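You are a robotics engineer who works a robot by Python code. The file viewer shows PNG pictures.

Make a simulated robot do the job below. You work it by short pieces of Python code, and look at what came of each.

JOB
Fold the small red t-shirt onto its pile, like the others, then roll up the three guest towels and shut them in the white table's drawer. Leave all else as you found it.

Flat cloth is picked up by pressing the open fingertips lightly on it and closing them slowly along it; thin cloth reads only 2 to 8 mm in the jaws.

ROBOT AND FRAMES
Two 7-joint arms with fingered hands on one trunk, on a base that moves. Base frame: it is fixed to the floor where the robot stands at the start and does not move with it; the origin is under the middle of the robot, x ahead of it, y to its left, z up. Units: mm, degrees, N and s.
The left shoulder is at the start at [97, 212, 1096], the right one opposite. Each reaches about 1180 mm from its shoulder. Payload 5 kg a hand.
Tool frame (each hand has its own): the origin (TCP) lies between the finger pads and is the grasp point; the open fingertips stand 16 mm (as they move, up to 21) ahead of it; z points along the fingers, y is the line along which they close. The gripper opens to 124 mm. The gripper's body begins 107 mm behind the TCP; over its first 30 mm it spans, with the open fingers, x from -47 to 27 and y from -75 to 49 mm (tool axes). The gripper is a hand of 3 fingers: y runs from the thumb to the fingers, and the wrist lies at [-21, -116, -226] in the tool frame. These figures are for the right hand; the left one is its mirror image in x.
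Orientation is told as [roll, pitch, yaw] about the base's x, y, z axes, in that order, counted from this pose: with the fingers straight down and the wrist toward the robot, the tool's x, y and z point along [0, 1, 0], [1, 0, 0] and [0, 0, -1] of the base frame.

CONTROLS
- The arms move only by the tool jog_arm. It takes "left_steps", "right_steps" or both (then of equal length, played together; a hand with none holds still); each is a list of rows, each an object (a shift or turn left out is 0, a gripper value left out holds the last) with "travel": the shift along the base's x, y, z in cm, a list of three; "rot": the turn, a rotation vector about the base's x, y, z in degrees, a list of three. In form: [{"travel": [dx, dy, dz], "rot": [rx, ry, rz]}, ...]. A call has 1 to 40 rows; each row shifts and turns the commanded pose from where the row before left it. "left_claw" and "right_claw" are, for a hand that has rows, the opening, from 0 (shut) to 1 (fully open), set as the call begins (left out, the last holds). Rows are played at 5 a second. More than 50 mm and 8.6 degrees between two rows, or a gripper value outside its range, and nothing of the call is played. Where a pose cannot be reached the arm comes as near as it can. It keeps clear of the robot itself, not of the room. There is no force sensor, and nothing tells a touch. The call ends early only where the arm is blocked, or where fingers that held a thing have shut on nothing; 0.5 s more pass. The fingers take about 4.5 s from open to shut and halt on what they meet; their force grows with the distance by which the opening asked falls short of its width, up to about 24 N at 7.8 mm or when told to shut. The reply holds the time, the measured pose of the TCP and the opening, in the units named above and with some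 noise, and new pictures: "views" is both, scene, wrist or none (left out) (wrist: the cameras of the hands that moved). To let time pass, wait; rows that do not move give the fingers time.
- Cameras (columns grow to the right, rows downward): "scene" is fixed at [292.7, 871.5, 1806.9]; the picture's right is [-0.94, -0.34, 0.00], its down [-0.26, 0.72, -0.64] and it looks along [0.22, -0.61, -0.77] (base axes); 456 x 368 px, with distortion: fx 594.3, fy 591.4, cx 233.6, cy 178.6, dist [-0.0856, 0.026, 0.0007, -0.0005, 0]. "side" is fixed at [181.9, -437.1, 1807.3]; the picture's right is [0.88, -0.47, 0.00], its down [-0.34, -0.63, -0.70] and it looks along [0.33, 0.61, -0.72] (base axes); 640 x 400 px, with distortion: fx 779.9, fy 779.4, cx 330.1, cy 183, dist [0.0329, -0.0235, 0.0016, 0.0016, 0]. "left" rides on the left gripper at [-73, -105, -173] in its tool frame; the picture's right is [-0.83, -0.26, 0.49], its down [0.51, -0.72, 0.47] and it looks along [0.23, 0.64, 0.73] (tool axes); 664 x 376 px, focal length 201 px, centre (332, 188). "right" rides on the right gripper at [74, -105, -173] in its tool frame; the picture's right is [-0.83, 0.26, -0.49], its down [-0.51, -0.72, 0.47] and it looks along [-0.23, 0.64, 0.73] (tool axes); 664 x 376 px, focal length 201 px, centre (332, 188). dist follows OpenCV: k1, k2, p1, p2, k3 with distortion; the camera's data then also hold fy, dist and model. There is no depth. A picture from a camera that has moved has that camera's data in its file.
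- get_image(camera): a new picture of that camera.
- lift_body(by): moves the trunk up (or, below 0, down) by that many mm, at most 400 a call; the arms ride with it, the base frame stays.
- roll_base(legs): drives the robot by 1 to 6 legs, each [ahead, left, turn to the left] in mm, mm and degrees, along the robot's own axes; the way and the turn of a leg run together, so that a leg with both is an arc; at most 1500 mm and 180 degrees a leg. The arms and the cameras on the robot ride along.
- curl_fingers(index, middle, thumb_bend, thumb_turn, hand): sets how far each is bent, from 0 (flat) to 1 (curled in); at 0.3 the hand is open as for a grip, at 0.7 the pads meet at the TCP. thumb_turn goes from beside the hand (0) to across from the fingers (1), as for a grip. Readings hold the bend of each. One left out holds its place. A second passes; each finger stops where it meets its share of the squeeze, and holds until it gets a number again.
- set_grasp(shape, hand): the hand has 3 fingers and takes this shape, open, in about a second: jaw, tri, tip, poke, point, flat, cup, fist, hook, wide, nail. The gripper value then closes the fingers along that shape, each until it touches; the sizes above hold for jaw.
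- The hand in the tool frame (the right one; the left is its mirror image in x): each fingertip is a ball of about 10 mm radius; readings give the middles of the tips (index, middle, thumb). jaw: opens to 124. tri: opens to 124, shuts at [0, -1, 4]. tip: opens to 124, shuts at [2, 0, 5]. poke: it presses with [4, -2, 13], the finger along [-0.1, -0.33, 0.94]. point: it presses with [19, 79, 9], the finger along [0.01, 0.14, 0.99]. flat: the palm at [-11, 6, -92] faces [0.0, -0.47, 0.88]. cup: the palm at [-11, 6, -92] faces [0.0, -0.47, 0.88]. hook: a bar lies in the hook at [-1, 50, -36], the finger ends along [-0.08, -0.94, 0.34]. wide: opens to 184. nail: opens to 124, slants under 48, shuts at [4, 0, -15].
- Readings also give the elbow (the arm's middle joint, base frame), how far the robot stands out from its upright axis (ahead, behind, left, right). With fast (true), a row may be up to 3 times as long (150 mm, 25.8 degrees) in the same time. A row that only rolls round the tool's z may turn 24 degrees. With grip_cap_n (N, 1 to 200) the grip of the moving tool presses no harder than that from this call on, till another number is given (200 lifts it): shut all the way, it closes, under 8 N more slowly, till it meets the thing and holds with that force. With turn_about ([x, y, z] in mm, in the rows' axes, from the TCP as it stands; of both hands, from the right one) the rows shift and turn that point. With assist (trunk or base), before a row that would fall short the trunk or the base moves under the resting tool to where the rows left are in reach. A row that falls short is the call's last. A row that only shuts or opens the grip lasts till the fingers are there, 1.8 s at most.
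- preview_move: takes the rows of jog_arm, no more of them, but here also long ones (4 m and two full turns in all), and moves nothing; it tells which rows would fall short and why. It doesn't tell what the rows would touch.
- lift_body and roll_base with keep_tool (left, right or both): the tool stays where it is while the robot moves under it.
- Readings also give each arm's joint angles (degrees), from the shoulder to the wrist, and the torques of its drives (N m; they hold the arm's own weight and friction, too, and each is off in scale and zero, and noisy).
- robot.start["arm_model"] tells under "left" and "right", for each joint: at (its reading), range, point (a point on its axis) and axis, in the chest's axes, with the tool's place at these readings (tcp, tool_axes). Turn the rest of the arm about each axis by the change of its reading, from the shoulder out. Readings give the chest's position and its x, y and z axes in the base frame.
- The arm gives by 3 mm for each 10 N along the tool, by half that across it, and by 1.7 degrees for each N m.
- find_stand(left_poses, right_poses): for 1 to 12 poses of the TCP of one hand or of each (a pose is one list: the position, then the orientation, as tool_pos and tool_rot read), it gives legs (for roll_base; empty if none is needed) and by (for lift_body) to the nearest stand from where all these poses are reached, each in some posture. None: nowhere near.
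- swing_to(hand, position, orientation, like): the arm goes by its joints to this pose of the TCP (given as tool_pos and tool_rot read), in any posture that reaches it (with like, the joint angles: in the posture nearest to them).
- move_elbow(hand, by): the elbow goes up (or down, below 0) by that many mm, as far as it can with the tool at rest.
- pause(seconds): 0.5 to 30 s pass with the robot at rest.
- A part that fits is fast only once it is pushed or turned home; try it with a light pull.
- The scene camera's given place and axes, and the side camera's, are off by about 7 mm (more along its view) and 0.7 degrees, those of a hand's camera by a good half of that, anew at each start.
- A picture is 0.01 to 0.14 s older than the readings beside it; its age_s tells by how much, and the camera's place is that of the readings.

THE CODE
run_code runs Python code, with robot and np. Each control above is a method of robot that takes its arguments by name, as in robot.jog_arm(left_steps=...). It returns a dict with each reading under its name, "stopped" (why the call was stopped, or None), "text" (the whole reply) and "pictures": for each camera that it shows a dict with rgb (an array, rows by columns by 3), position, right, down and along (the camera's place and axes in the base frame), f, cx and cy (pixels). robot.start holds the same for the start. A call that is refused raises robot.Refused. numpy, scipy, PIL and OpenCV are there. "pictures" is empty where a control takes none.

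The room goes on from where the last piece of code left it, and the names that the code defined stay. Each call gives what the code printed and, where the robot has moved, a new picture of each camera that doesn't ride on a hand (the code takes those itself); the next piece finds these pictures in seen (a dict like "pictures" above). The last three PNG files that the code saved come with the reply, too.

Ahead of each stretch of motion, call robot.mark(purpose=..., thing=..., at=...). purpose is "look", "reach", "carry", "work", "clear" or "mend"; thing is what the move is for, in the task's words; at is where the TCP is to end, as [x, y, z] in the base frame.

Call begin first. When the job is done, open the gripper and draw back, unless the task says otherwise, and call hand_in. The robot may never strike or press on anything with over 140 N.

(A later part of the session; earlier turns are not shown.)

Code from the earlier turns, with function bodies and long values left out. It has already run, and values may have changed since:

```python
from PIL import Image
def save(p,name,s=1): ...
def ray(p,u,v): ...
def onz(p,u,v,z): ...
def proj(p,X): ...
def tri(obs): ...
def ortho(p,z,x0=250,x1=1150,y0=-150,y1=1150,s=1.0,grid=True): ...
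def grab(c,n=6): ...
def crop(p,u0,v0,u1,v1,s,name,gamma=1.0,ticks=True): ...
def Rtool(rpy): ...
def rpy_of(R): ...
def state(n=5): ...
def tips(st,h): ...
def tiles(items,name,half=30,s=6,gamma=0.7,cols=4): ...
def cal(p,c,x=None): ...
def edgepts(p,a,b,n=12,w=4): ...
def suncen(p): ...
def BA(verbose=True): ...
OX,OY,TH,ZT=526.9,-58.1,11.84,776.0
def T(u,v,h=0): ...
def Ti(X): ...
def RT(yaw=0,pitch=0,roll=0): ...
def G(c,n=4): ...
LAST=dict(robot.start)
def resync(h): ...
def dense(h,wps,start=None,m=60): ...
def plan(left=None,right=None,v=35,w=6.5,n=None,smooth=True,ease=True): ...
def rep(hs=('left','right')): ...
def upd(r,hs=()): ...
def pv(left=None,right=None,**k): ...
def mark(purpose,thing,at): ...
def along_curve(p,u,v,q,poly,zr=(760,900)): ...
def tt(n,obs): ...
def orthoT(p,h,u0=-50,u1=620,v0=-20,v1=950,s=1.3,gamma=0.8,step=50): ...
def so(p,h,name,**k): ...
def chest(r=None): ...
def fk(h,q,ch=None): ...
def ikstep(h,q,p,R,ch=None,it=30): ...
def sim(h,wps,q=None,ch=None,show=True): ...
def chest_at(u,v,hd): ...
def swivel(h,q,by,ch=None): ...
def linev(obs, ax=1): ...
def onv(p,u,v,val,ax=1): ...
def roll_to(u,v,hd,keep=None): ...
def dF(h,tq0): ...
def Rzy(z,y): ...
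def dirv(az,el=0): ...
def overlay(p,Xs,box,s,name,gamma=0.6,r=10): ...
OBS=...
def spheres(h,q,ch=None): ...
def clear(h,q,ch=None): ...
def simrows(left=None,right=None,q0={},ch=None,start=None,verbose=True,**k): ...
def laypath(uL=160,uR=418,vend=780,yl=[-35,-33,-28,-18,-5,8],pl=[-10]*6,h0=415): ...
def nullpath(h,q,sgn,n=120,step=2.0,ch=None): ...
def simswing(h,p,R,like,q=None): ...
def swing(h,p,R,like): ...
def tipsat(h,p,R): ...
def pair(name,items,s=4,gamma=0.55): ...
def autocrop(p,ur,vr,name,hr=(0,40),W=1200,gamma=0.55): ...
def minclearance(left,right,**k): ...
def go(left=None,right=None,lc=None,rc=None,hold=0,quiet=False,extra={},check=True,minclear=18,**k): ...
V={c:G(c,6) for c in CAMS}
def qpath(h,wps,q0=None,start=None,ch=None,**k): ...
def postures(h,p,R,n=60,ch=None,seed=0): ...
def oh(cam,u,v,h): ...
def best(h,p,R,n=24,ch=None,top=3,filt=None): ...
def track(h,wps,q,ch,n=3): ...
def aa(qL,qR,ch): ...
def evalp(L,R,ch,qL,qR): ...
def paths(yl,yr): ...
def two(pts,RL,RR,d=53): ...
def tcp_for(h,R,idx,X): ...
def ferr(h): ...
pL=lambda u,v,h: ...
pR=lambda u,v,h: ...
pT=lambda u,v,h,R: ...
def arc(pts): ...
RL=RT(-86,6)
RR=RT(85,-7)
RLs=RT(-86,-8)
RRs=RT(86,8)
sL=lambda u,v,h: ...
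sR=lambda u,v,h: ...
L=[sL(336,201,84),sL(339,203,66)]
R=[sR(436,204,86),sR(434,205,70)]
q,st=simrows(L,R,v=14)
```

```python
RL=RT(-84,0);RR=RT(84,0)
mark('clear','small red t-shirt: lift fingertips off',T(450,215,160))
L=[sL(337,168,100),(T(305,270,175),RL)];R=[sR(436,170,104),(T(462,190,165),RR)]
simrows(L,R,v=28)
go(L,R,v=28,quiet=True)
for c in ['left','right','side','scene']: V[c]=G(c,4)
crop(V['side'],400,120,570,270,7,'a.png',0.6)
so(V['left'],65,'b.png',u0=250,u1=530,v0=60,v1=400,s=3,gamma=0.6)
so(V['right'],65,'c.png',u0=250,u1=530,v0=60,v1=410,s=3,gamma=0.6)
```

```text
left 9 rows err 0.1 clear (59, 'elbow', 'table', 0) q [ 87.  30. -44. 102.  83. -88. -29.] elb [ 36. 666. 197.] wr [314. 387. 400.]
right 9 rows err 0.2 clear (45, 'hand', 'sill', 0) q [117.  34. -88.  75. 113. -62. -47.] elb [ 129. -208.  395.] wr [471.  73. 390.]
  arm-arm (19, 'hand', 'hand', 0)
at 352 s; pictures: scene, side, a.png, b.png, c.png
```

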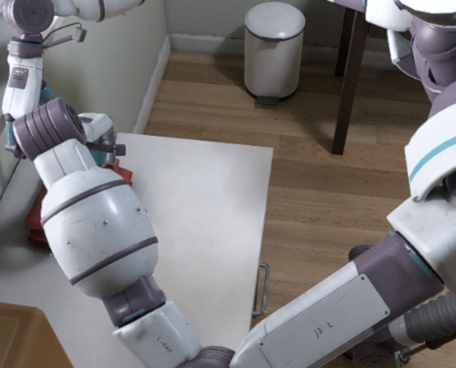

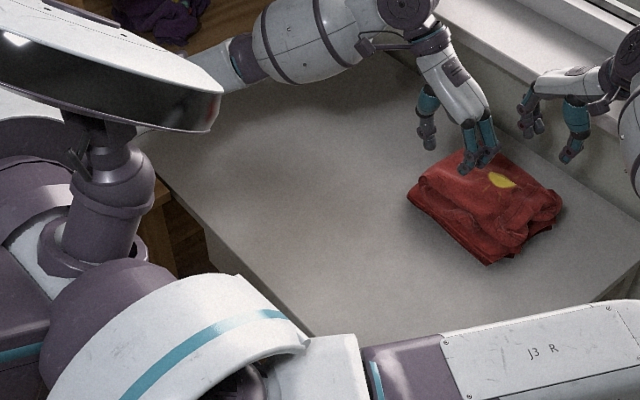

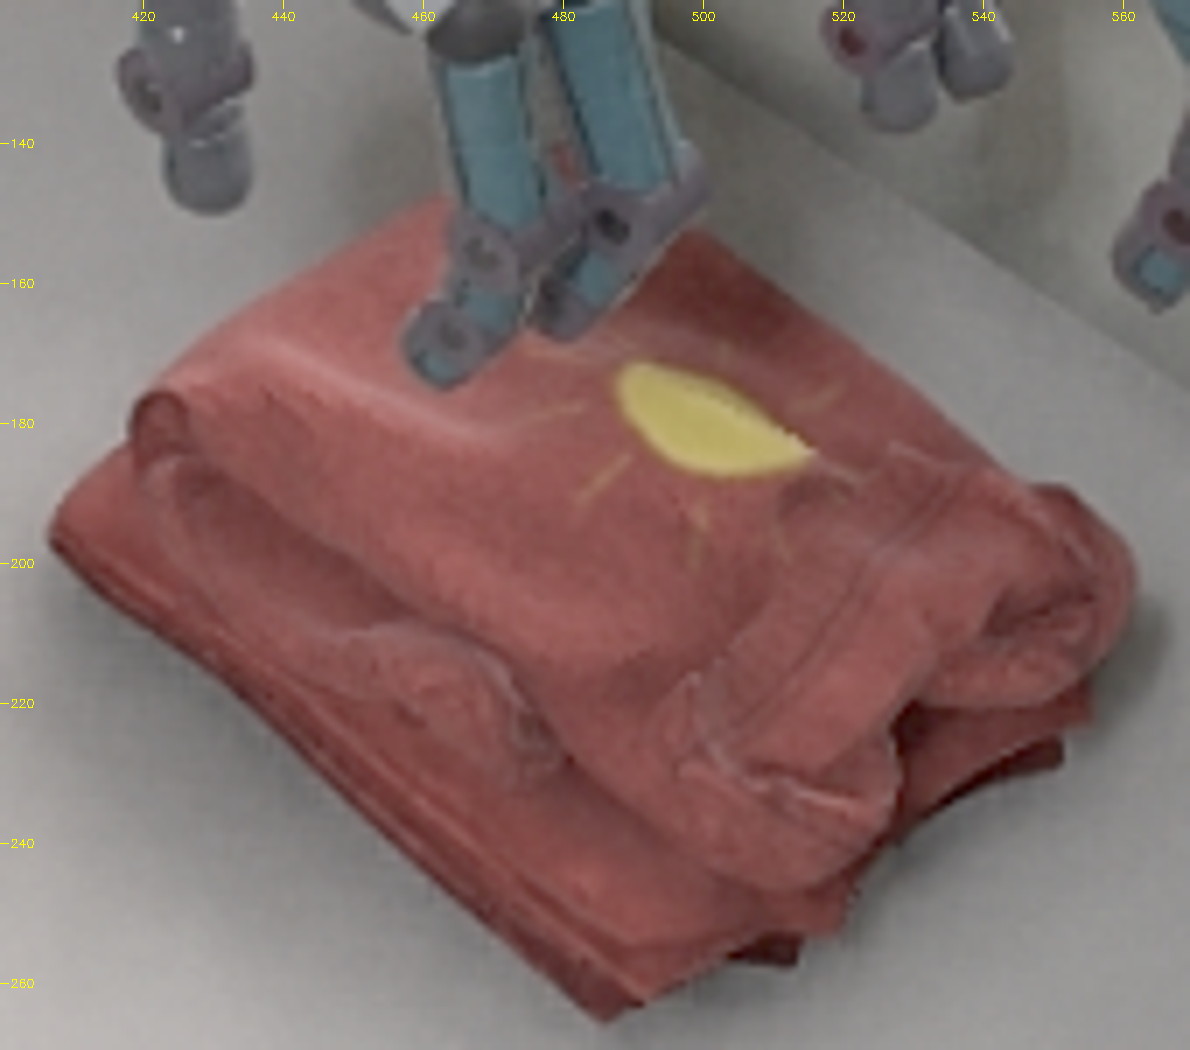

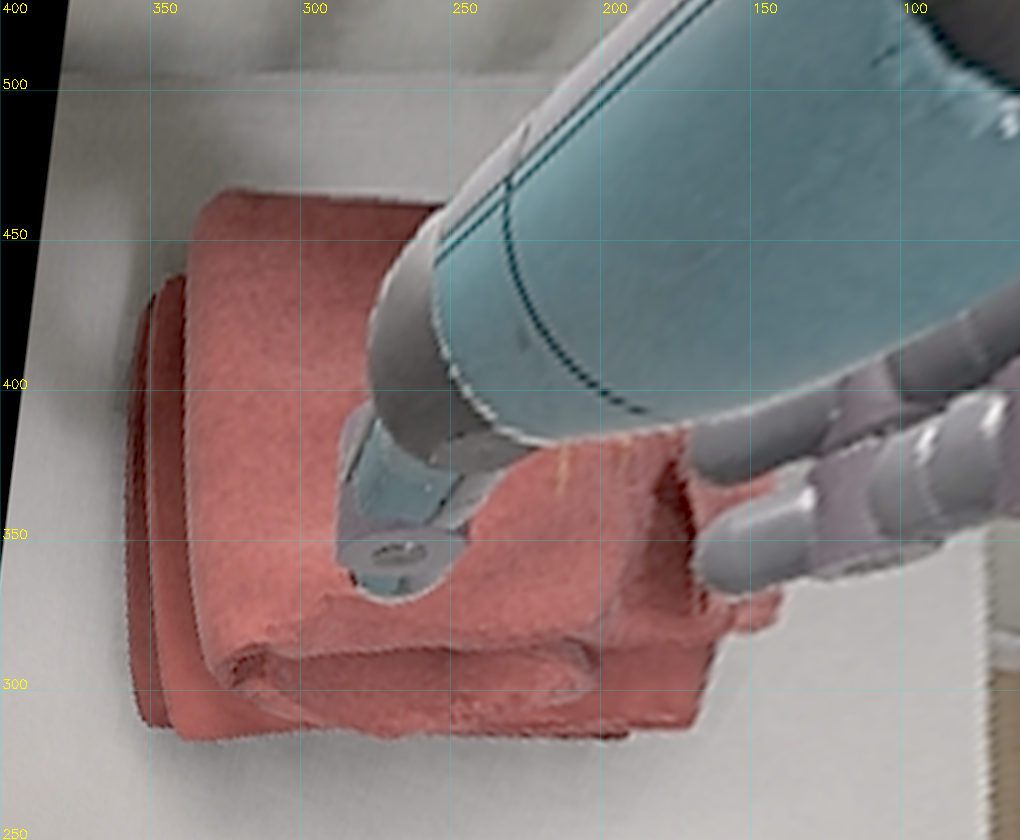

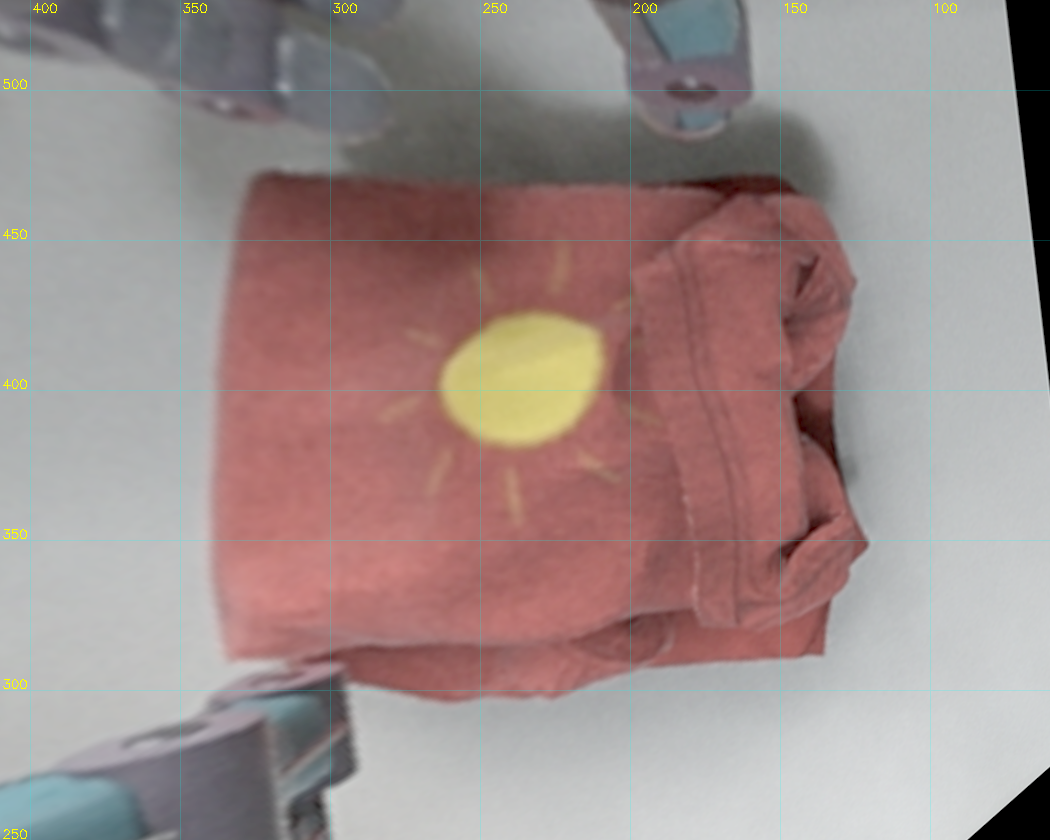

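```python
tt('near col pt',[oh('right',323,178,65),('side',498.5,216)])
tt('far col pt',[oh('right',438,199,65),('side',527.5,183.5)])
tt('sun',[oh('right',403,237,65),('side',501,180)])
tt('sun fold edge',[oh('right',402,263,65),('side',488,173)])
tt('near roll',[oh('right',347,127,65),('side',526,238)])
tt('pile col',[oh('right',348,121,65),('side',519,253)])
tt('near fold corner',[oh('right',311,334,65),('side',421,177)])
crop(V['left'],280,170,440,330,6,'a.png',0.6)
crop(V['right'],200,200,360,360,6,'b.png',0.6)
crop(V['side'],480,170,570,260,12,'c.png',0.6)
```

```text
near col pt [330. 169.  97.] [815.2 174.6 872.6] [0.2, 0.2]
far col pt [434. 193.  83.] [912.2 219.6 858.9] [0.3, 0.3]
sun [401. 224.  89.] [873.4 243.6 865.1] [0.3, 0.3]
sun fold edge [401. 251.  84.] [867.3 270.2 860.4] [0.3, 0.3]
near roll [349. 124.  70.] [842.5 135.  845.8] [2.4, 2.4]
pile col [344. 124.  34.] [838.2 133.6 809.6] [0.3, 0.3]
near fold corner [314. 325.  75.] [767.1 324.5 850.8] [0.2, 0.2]
at 352 s; pictures: a.png, b.png, c.png
```

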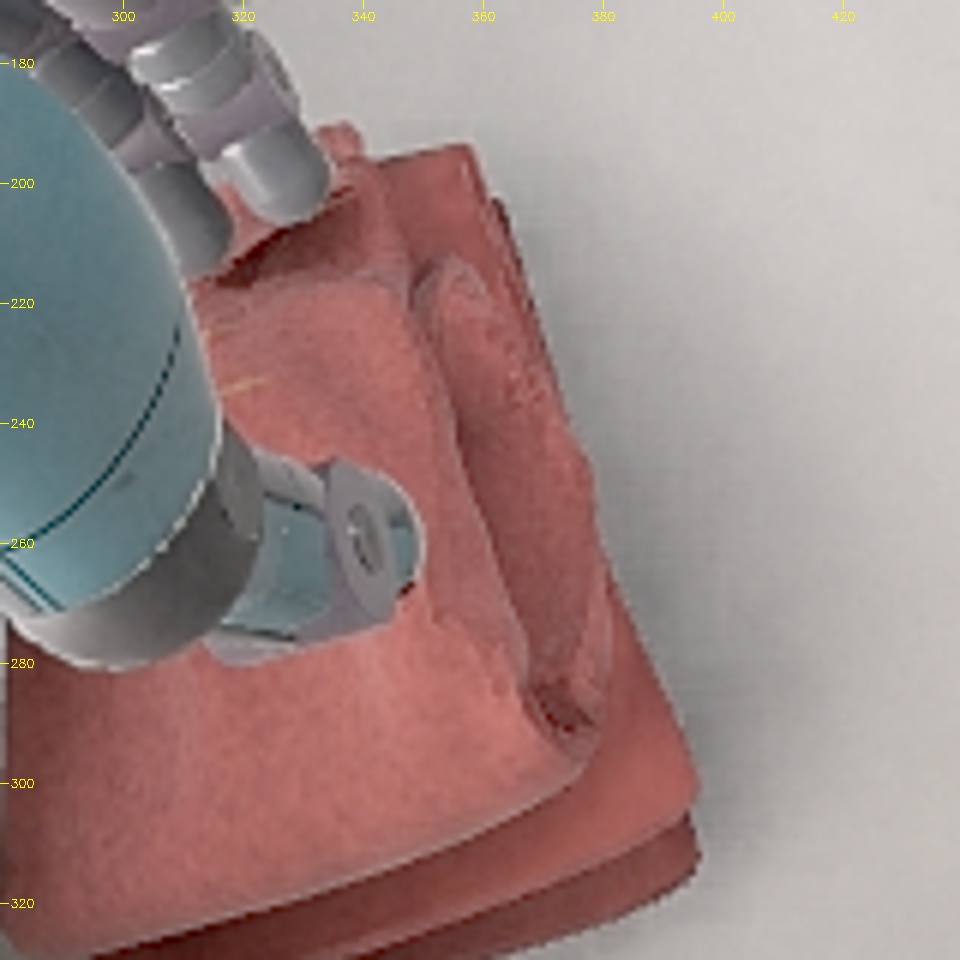

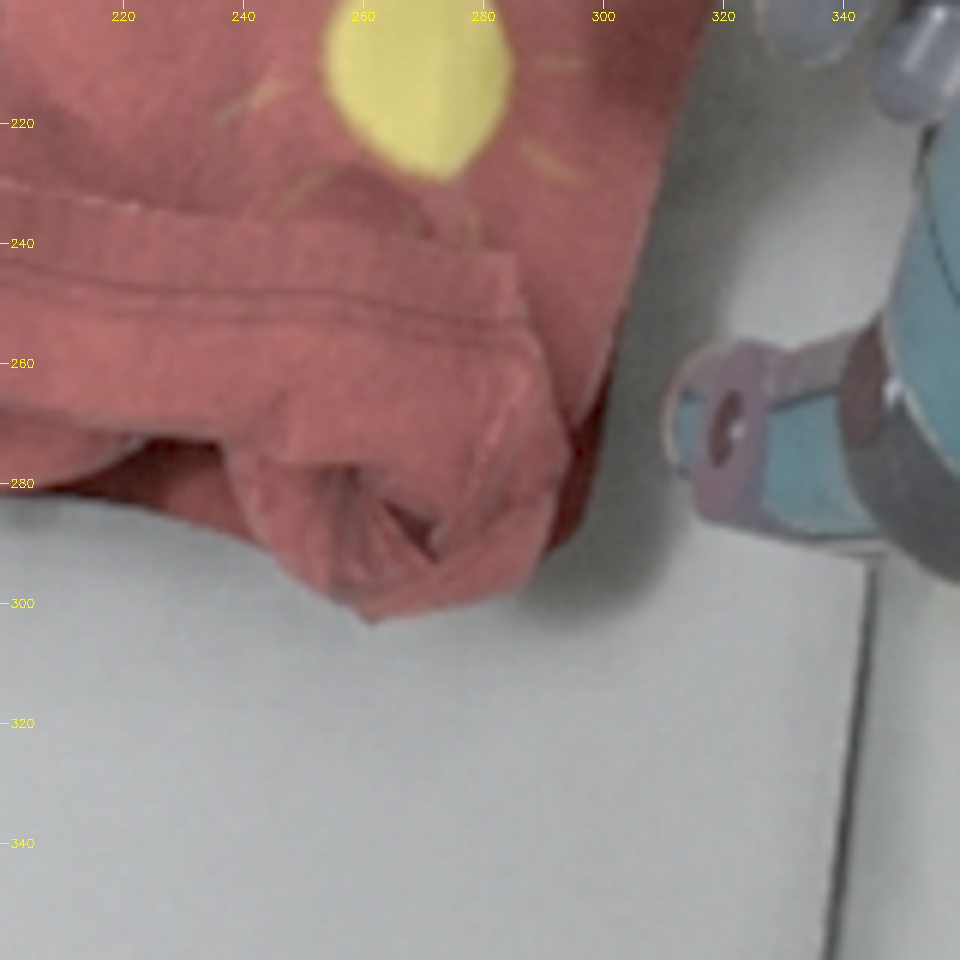

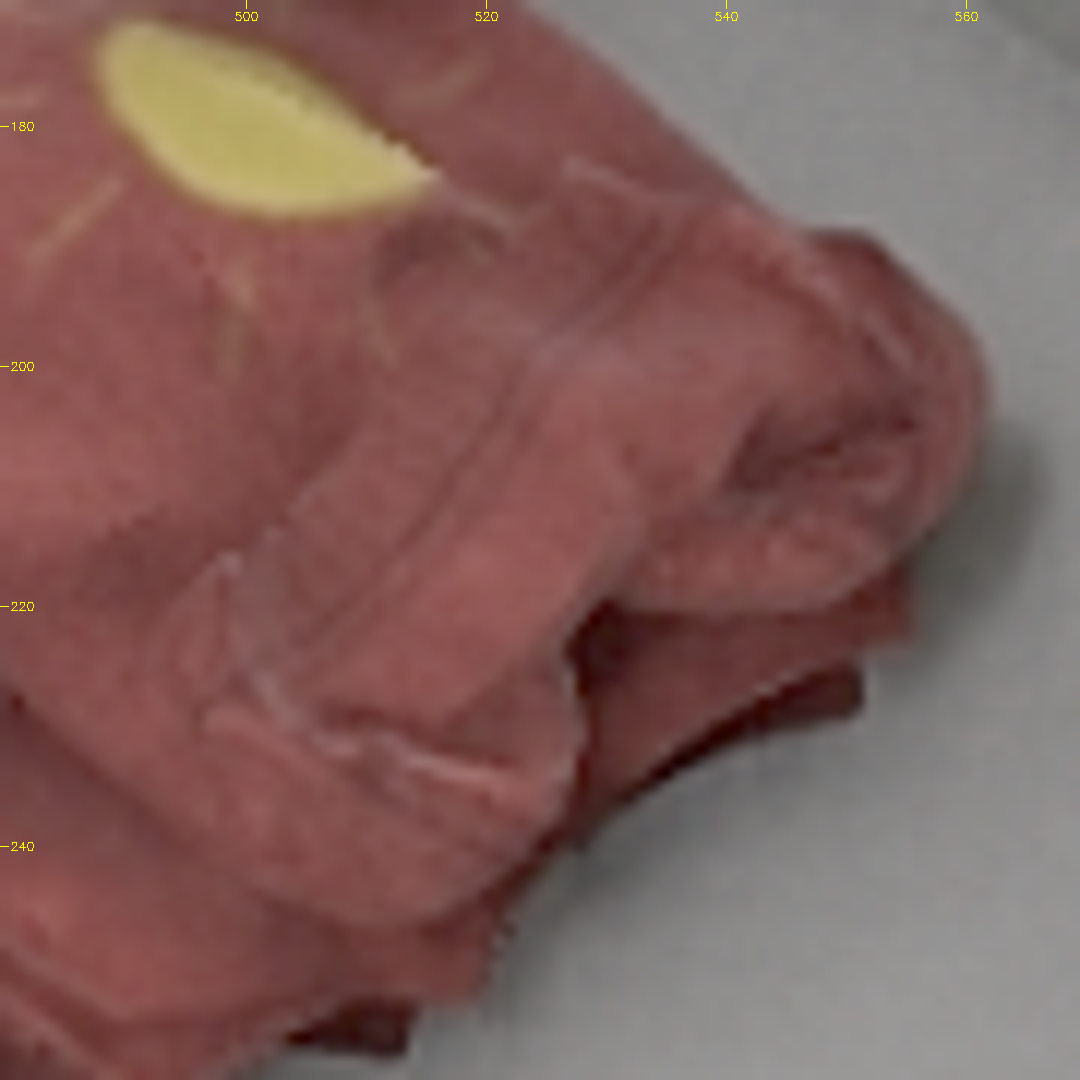

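```python
RL=RT(-78,-10)
L=[(T(335,178,135),RL),(T(340,166,108),RL),(T(341,165,90),RL)]
R=[(T(466,185,160),RR),(T(468,182,155),RR),(T(468,180,150),RR)]
simrows(L,R,v=24)
mark('mend','small red t-shirt: grip the curled-back collar',T(341,165,90))
go(L,R,lc=0.27,rc=0.27,v=24,hold=1);print(ferr('left'))
for c in ['left','right','side']: V[c]=G(c,3)
crop(V['left'],270,160,420,310,6,'a.png',0.6)
crop(V['right'],170,170,360,360,5,'b.png',0.6)
crop(V['side'],460,160,570,260,10,'c.png',0.6)
```

```text
left 8 rows err 0.1 clear (48, 'elbow', 'towels', 7) q [ 79.  22. -47.  96.  74. -72. -29.] elb [ 29. 605. 136.] wr [330. 319. 292.]
right 8 rows err 0.0 clear (40, 'hand', 'sill', 7) q [116.  35. -88.  74. 114. -62. -48.] elb [ 129. -211.  387.] wr [477.  63. 375.]
  arm-arm (55, 'hand', 'hand', 4)
t 354.1 rows 9 clear (40, 'hand', 'sill', 'right', 7)
left T [340.2 166.1  90.4] base [825.8 174.3 866.4] rot [-0.1, -9.9, -66.4] err [-1.   0.9  0.4] 0.3 w 33.8 
   tips [[-8.2, 26.9, 4.6], [14.6, 26.0, 5.0], [-0.6, -26.7, 2.6]] tip h [90.5 89.9 83.2] 
   q [79.4, 21.7, -46.2, 95.7, 74.4, -72.8, -29.6] tq [34.68, -0.6, 18.8, 11.91, 0.88, 1.36, 0.12] elb [431.0, 538.9, 910.9]
right T [467.7 180.  150.2] base [947.7 214.  926.2] rot [0.0, 0.0, 95.6] err [-0.3 -0.1  0.2] 0.2 w 35.0 
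   tips [[8.3, 25.6, 4.9], [-15.2, 26.8, 3.8], [-0.3, -28.3, 3.4]] tip h [145.3 146.4 146.8] 
   q [116.3, 34.7, -87.6, 74.5, 113.1, -62.0, -47.8] tq [66.53, 4.62, 23.95, 2.63, 0.77, 0.72, -0.14] elb [696.0, -239.1, 1162.0]
0.39999999999997726
at 354 s; pictures: scene, side, a.png, b.png, c.png
```

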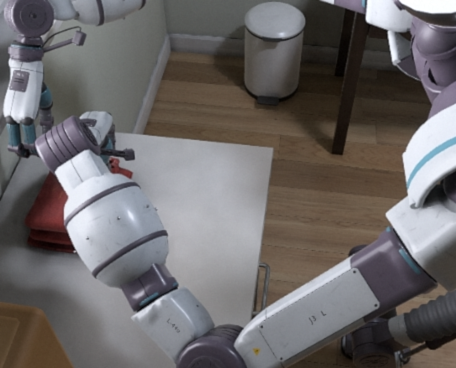

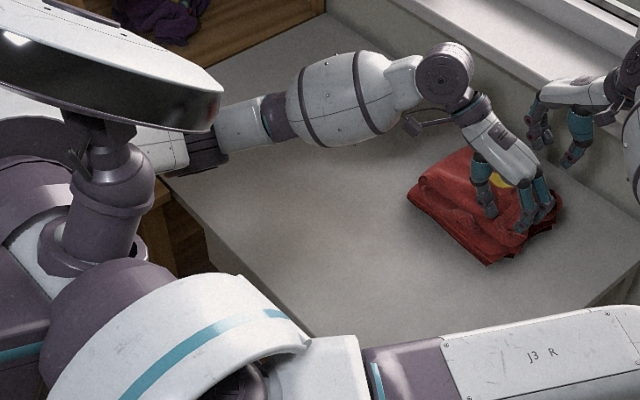

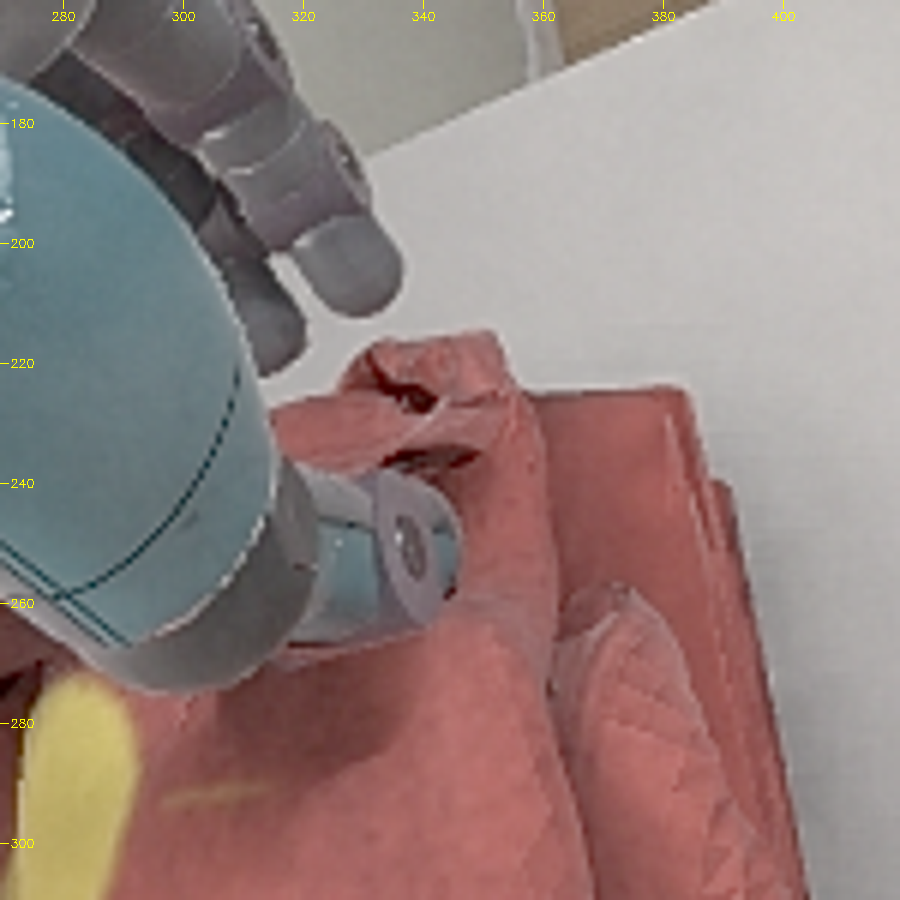

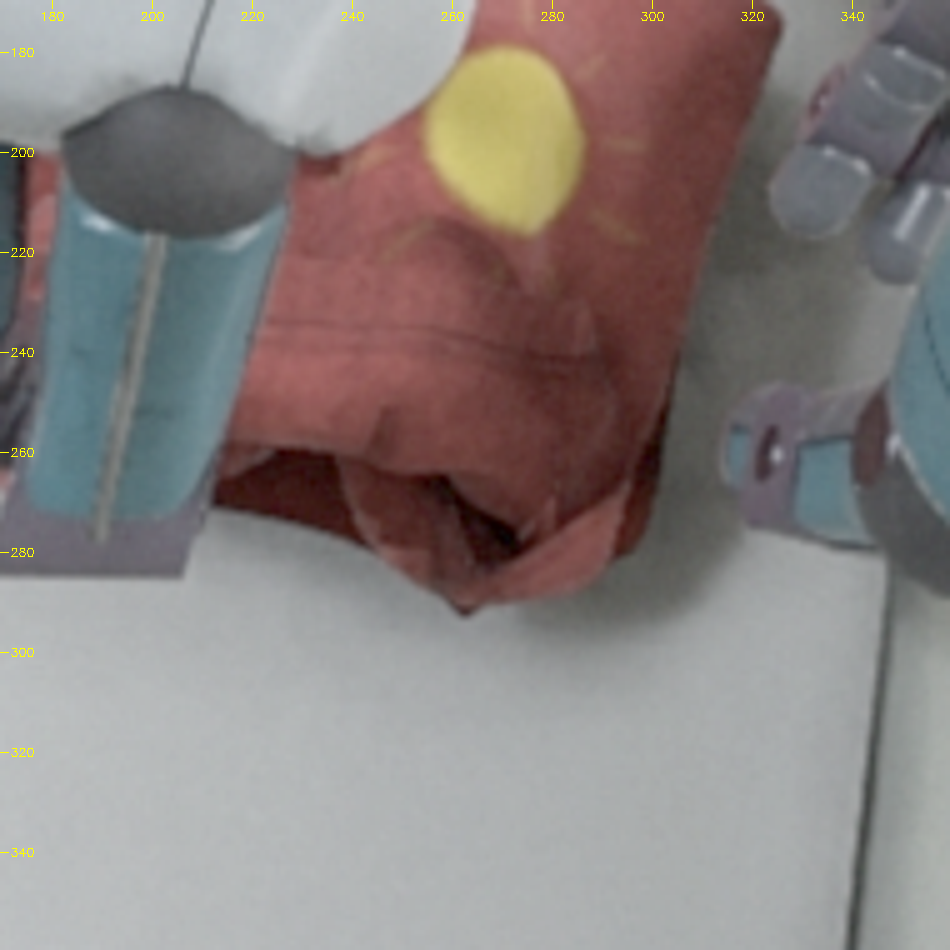

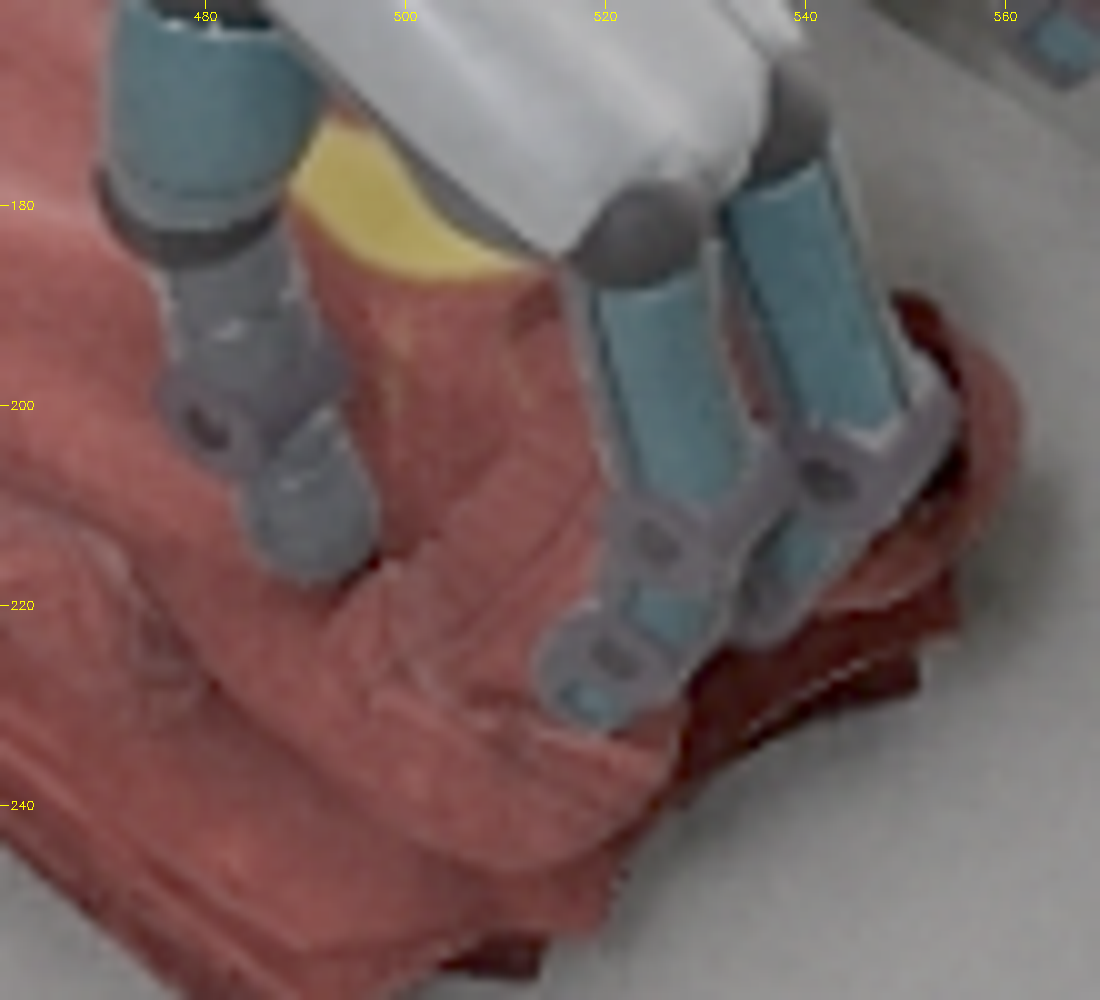

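```python
overlay(V['left'],[T(330,169,97),T(330,169,85),T(345,172,95),T(349,124,70)],(290,190,390,290),9,'a.png',r=1)
for px in [(349,226),(340,230),(349,235),(351,215)]:
    tt(str(px),[('left',*px),('side',498.5,216)])
```

```text
(349, 226) [323. 170.  92.] [807.8 174.6 868.1] [8.6, 8.6]
(340, 230) [330. 172.  89.] [814.9 177.6 865.1] [4.5, 4.5]
(349, 235) [328. 174.  84.] [812.4 179.7 860. ] [9.4, 9.4]
(351, 215) [315. 165. 102.] [801.4 168.5 877.6] [8.7, 8.7]
at 354 s; pictures: a.png
```

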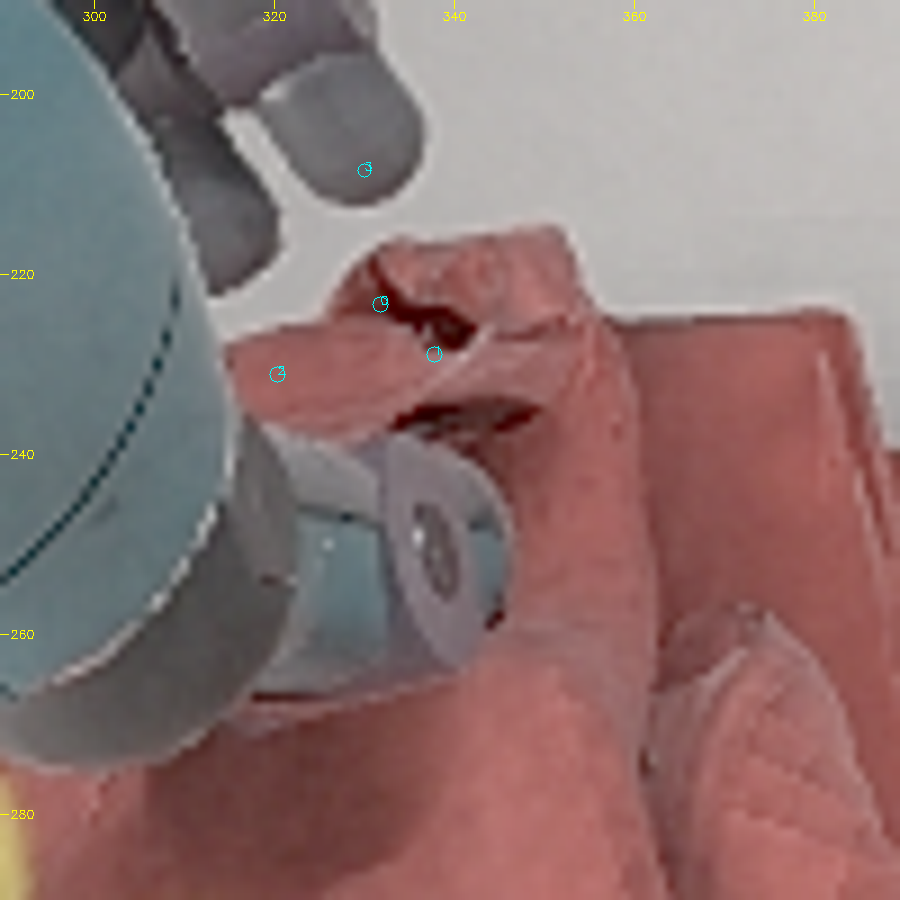

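```python
for px in [(330,237),(327,238),(334,235)]:
    tt(str(px),[('left',*px),('side',498.5,216)])
th=tips(LAST,'left')
print(Ti(th).round(1)); print(proj(V['side'],th)); print(proj(V['left'],th))
```

```text
(330, 237) [340. 175.  84.] [824.  182.8 859.8] [0.1, 0.1]
(327, 238) [342. 175.  83.] [826.1 183.7 859.4] [1.6, 1.6]
(334, 235) [337. 174.  85.] [820.8 181.1 861.1] [1.8, 1.8]
[[337.8 137.7  90.5]
 [359.9 143.2  89.9]
 [334.4 191.3  83.2]]
[[515.90582558 227.20934367]
 [522.32895338 218.79167747]
 [488.39483369 212.08795158]]
[[328.81131513 205.22282709]
 [313.0703436  215.46037509]
 [335.43373473 250.5725913 ]]
at 354 s; pictures: none, as the robot has not moved
```

```python
go([(T(349,168,78),RL)],None,n=2,quiet=True);print(ferr('left'))
go([(T(349,167,78),RL)],None,lc=0,n=3,hold=4)
V['left']=G('left',2);crop(V['left'],270,160,420,310,6,'a.png',0.6)
RL2=RT(-82,0)
go([(T(343,165,112),RL2)],None,v=14)
for c in ['left','right','side']: V[c]=G(c,3)
crop(V['right'],170,170,360,360,5,'b.png',0.6)
crop(V['side'],460,160,570,260,10,'c.png',0.6)
```

```text
0.2999999999999545
t 358.3 rows 7 clear (46, 'elbow', 'towels', 'left', 0)
left T [348.  168.4  79. ] base [832.9 178.1 855. ] rot [-0.1, -9.8, -66.4] err [-1.3  1.1  1. ] 0.3 w 0.0 
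   tips [[-8.7, 1.6, 5.1], [16.1, 2.4, 5.0], [0.9, -11.7, 3.8]] tip h [74.3 74.5 73.3] 
   q [79.1, 21.5, -46.3, 94.0, 74.5, -72.2, -31.3] tq [34.48, -0.58, 18.65, 12.03, 0.93, 1.2, 0.08] elb [431.1, 536.9, 909.1]
t 359.6 rows 4 clear (57, 'elbow', 'table', 'left', 0)
left T [342.6 166.4 112.3] base [828.1 175.1 888.3] rot [0.2, 0.1, -70.1] err [-0.6  1.3  0.3] 0.2 w 0.0 
   tips [[-8.7, 1.6, 5.1], [16.1, 2.4, 5.0], [0.9, -11.7, 3.8]] tip h [107.2 107.4 108.5] 
   q [86.3, 19.3, -50.1, 92.8, 73.8, -81.8, -28.3] tq [37.19, -2.49, 19.63, 9.94, 0.99, 0.95, 0.05] elb [471.0, 528.1, 951.2]
at 360 s; pictures: scene, side, a.png, b.png, c.png
```

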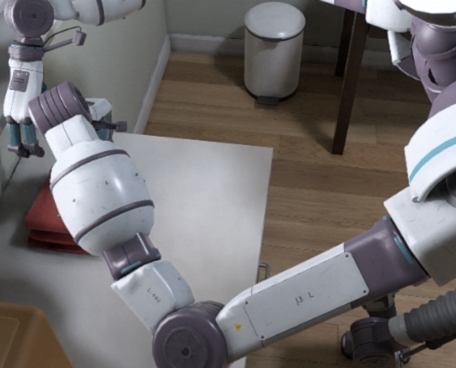

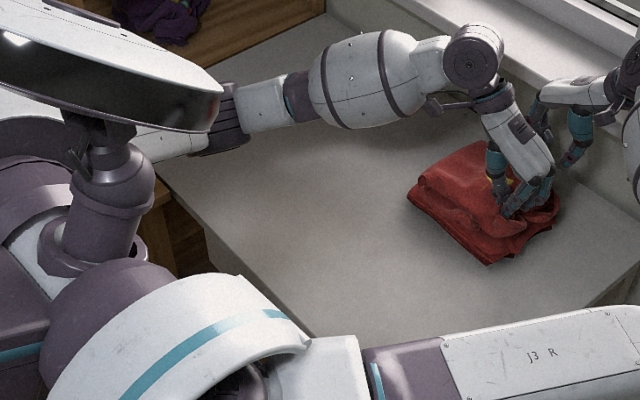

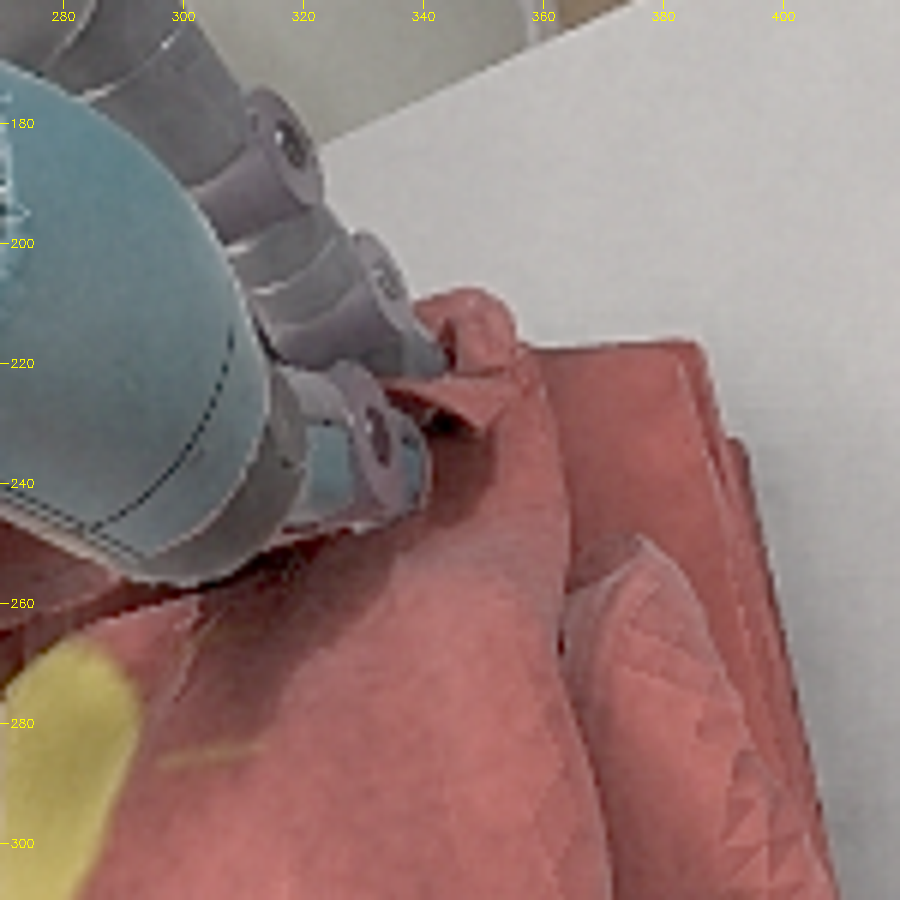

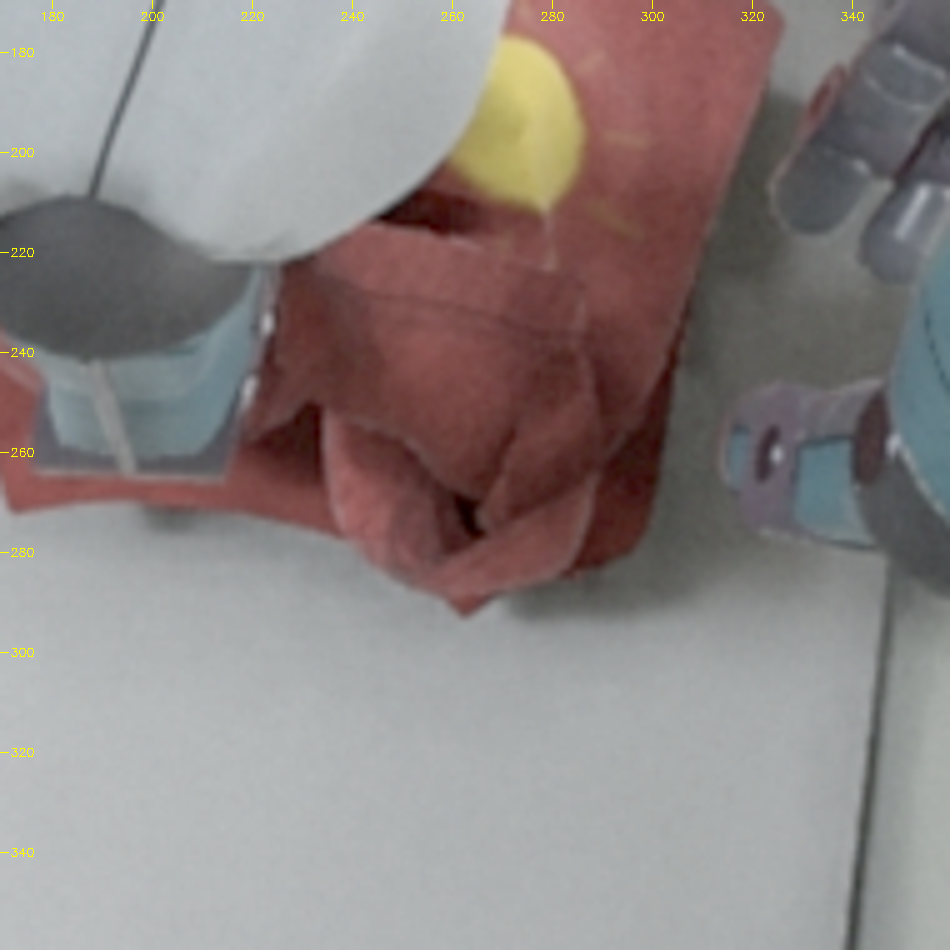

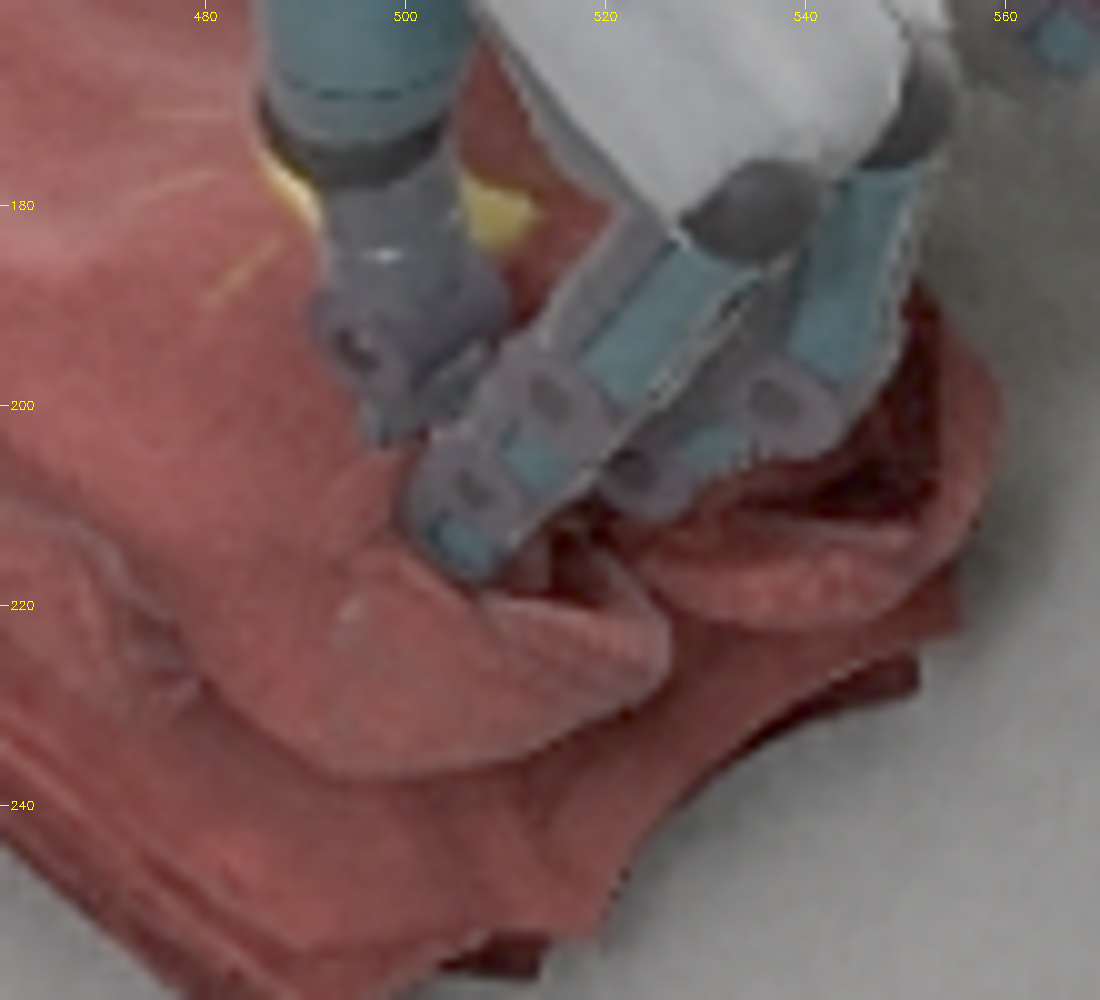

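```python
crop(V['left'],220,190,400,340,6,'a.png',0.55)
ray=[onz(V['right'],287,226,ZT+h) for h in (65,75,85,95,105)]
print(Ti(np.array(ray)).round(0));overlay(V['left'],ray,(230,220,320,300),11,'b.png',r=1)
```

```text
[[438. 206.  65.]
 [436. 201.  75.]
 [434. 197.  85.]
 [432. 192.  95.]
 [430. 187. 105.]]
at 360 s; pictures: a.png, b.png
```

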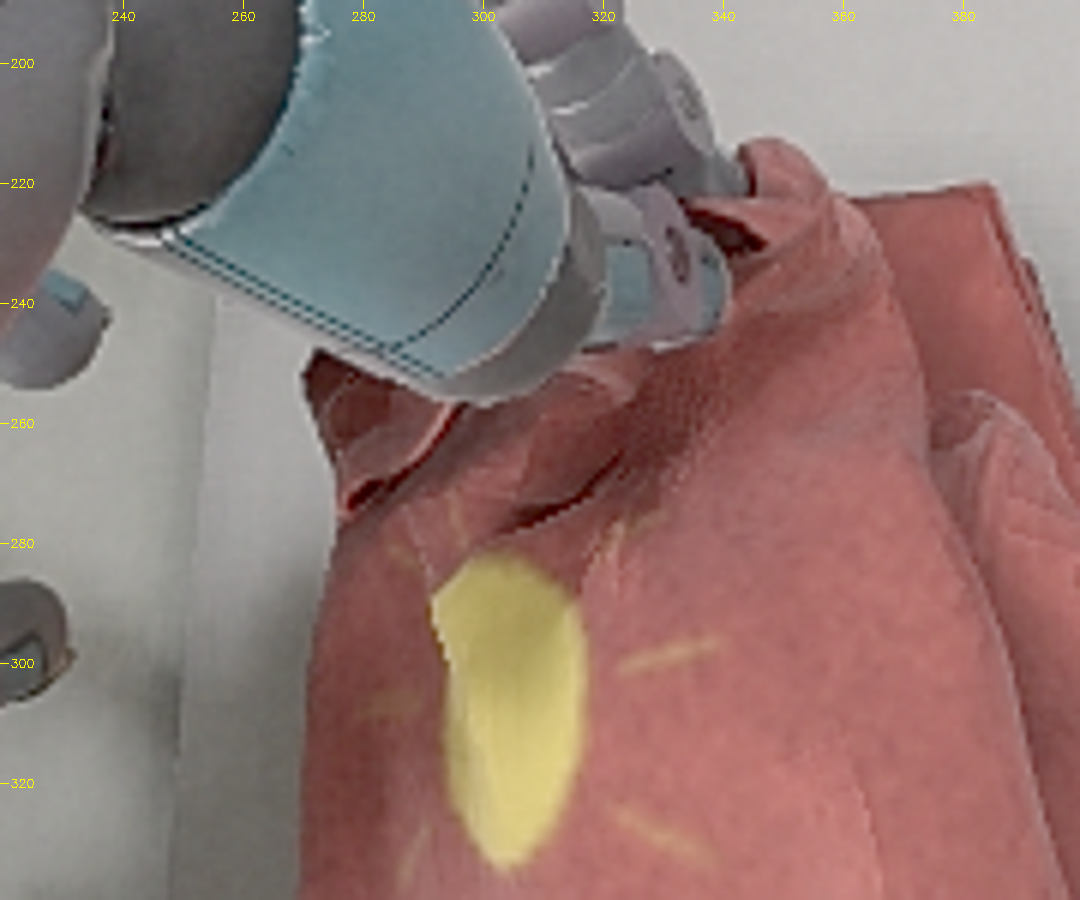

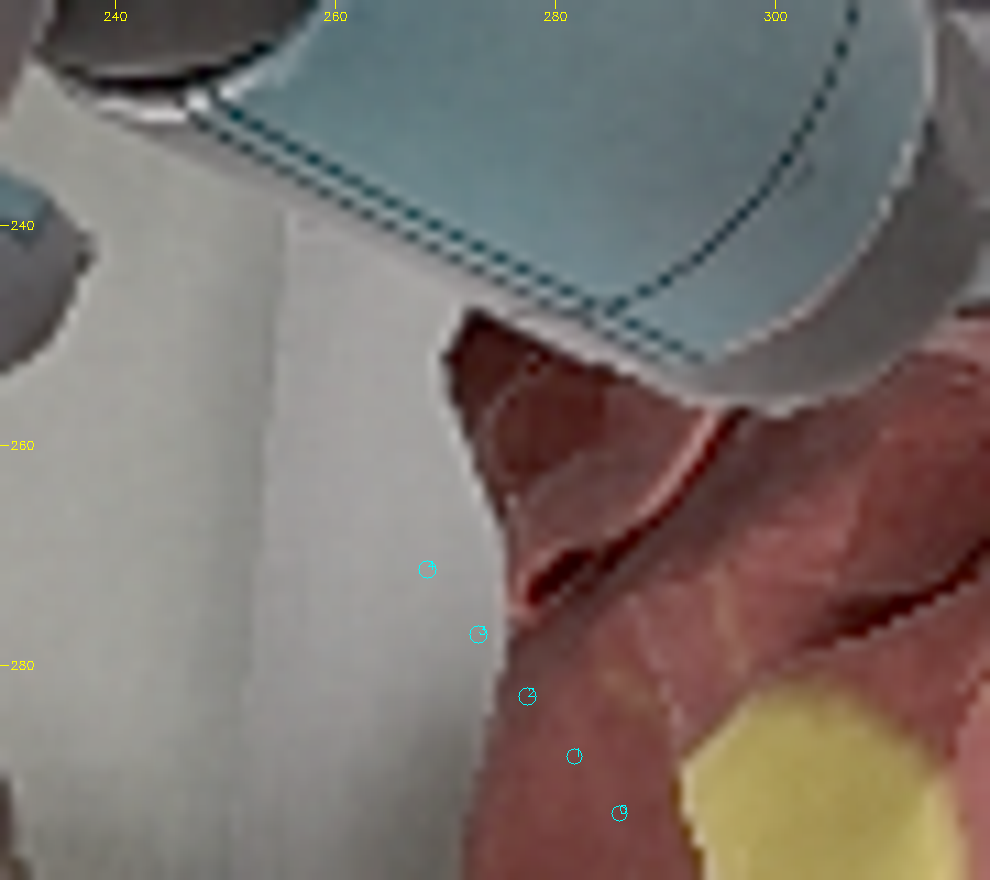

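```python
import inspect
for c in ['scene','side','left','right']: V[c]=G(c)
autocrop(V['side'],(270,520),(80,380),'a.png',hr=(30,120))
autocrop(V['scene'],(270,520),(80,380),'b.png',hr=(30,120))
a=np.vstack([V['left']['rgb'],V['right']['rgb']]);a=(255*(a/255.)**0.65).astype(np.uint8)
Image.fromarray(a).resize((1328,1504),Image.BICUBIC).save('c.png')
for h in ['left','right']: print(h,Ti(np.array(LAST[h+'_tool_pos'])),LAST[h+'_tool_rot'],Ti(tips(LAST,h)).round(0))
print(OBS)
```

```text
left [342.63961627 166.43849725 112.3       ] [0.2, 0.1, -70.1] [[334. 164. 107.]
 [359. 166. 107.]
 [342. 178. 109.]]
right [467.67653061 179.97142194 150.3       ] [0.0, 0.1, 95.6] [[462. 206. 145.]
 [486. 205. 146.]
 [465. 152. 147.]]
{'post': ([0, 912, 0], [35, 950, 900]), 'board1': ([0, 912, 275], [590, 1380, 305]), 'board2': ([0, 912, 585], [590, 1380, 615]), 'post2': ([555, 912, 0], [590, 950, 900]), 'table': ([0, 0, -30], [590, 905, 3]), 'desk': ([-1500, 640, -30], [0, 1380, 0]), 'towels': ([-700, 680, 0], [-20, 980, 45]), 'sill': ([535, -300, 172], [700, 790, 202]), 'wall': ([592, -900, -800], [900, 1500, 172]), 'wall2': ([592, -900, 172], [900, 1500, 1500])}
at 360 s; pictures: a.png, b.png, c.png
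```

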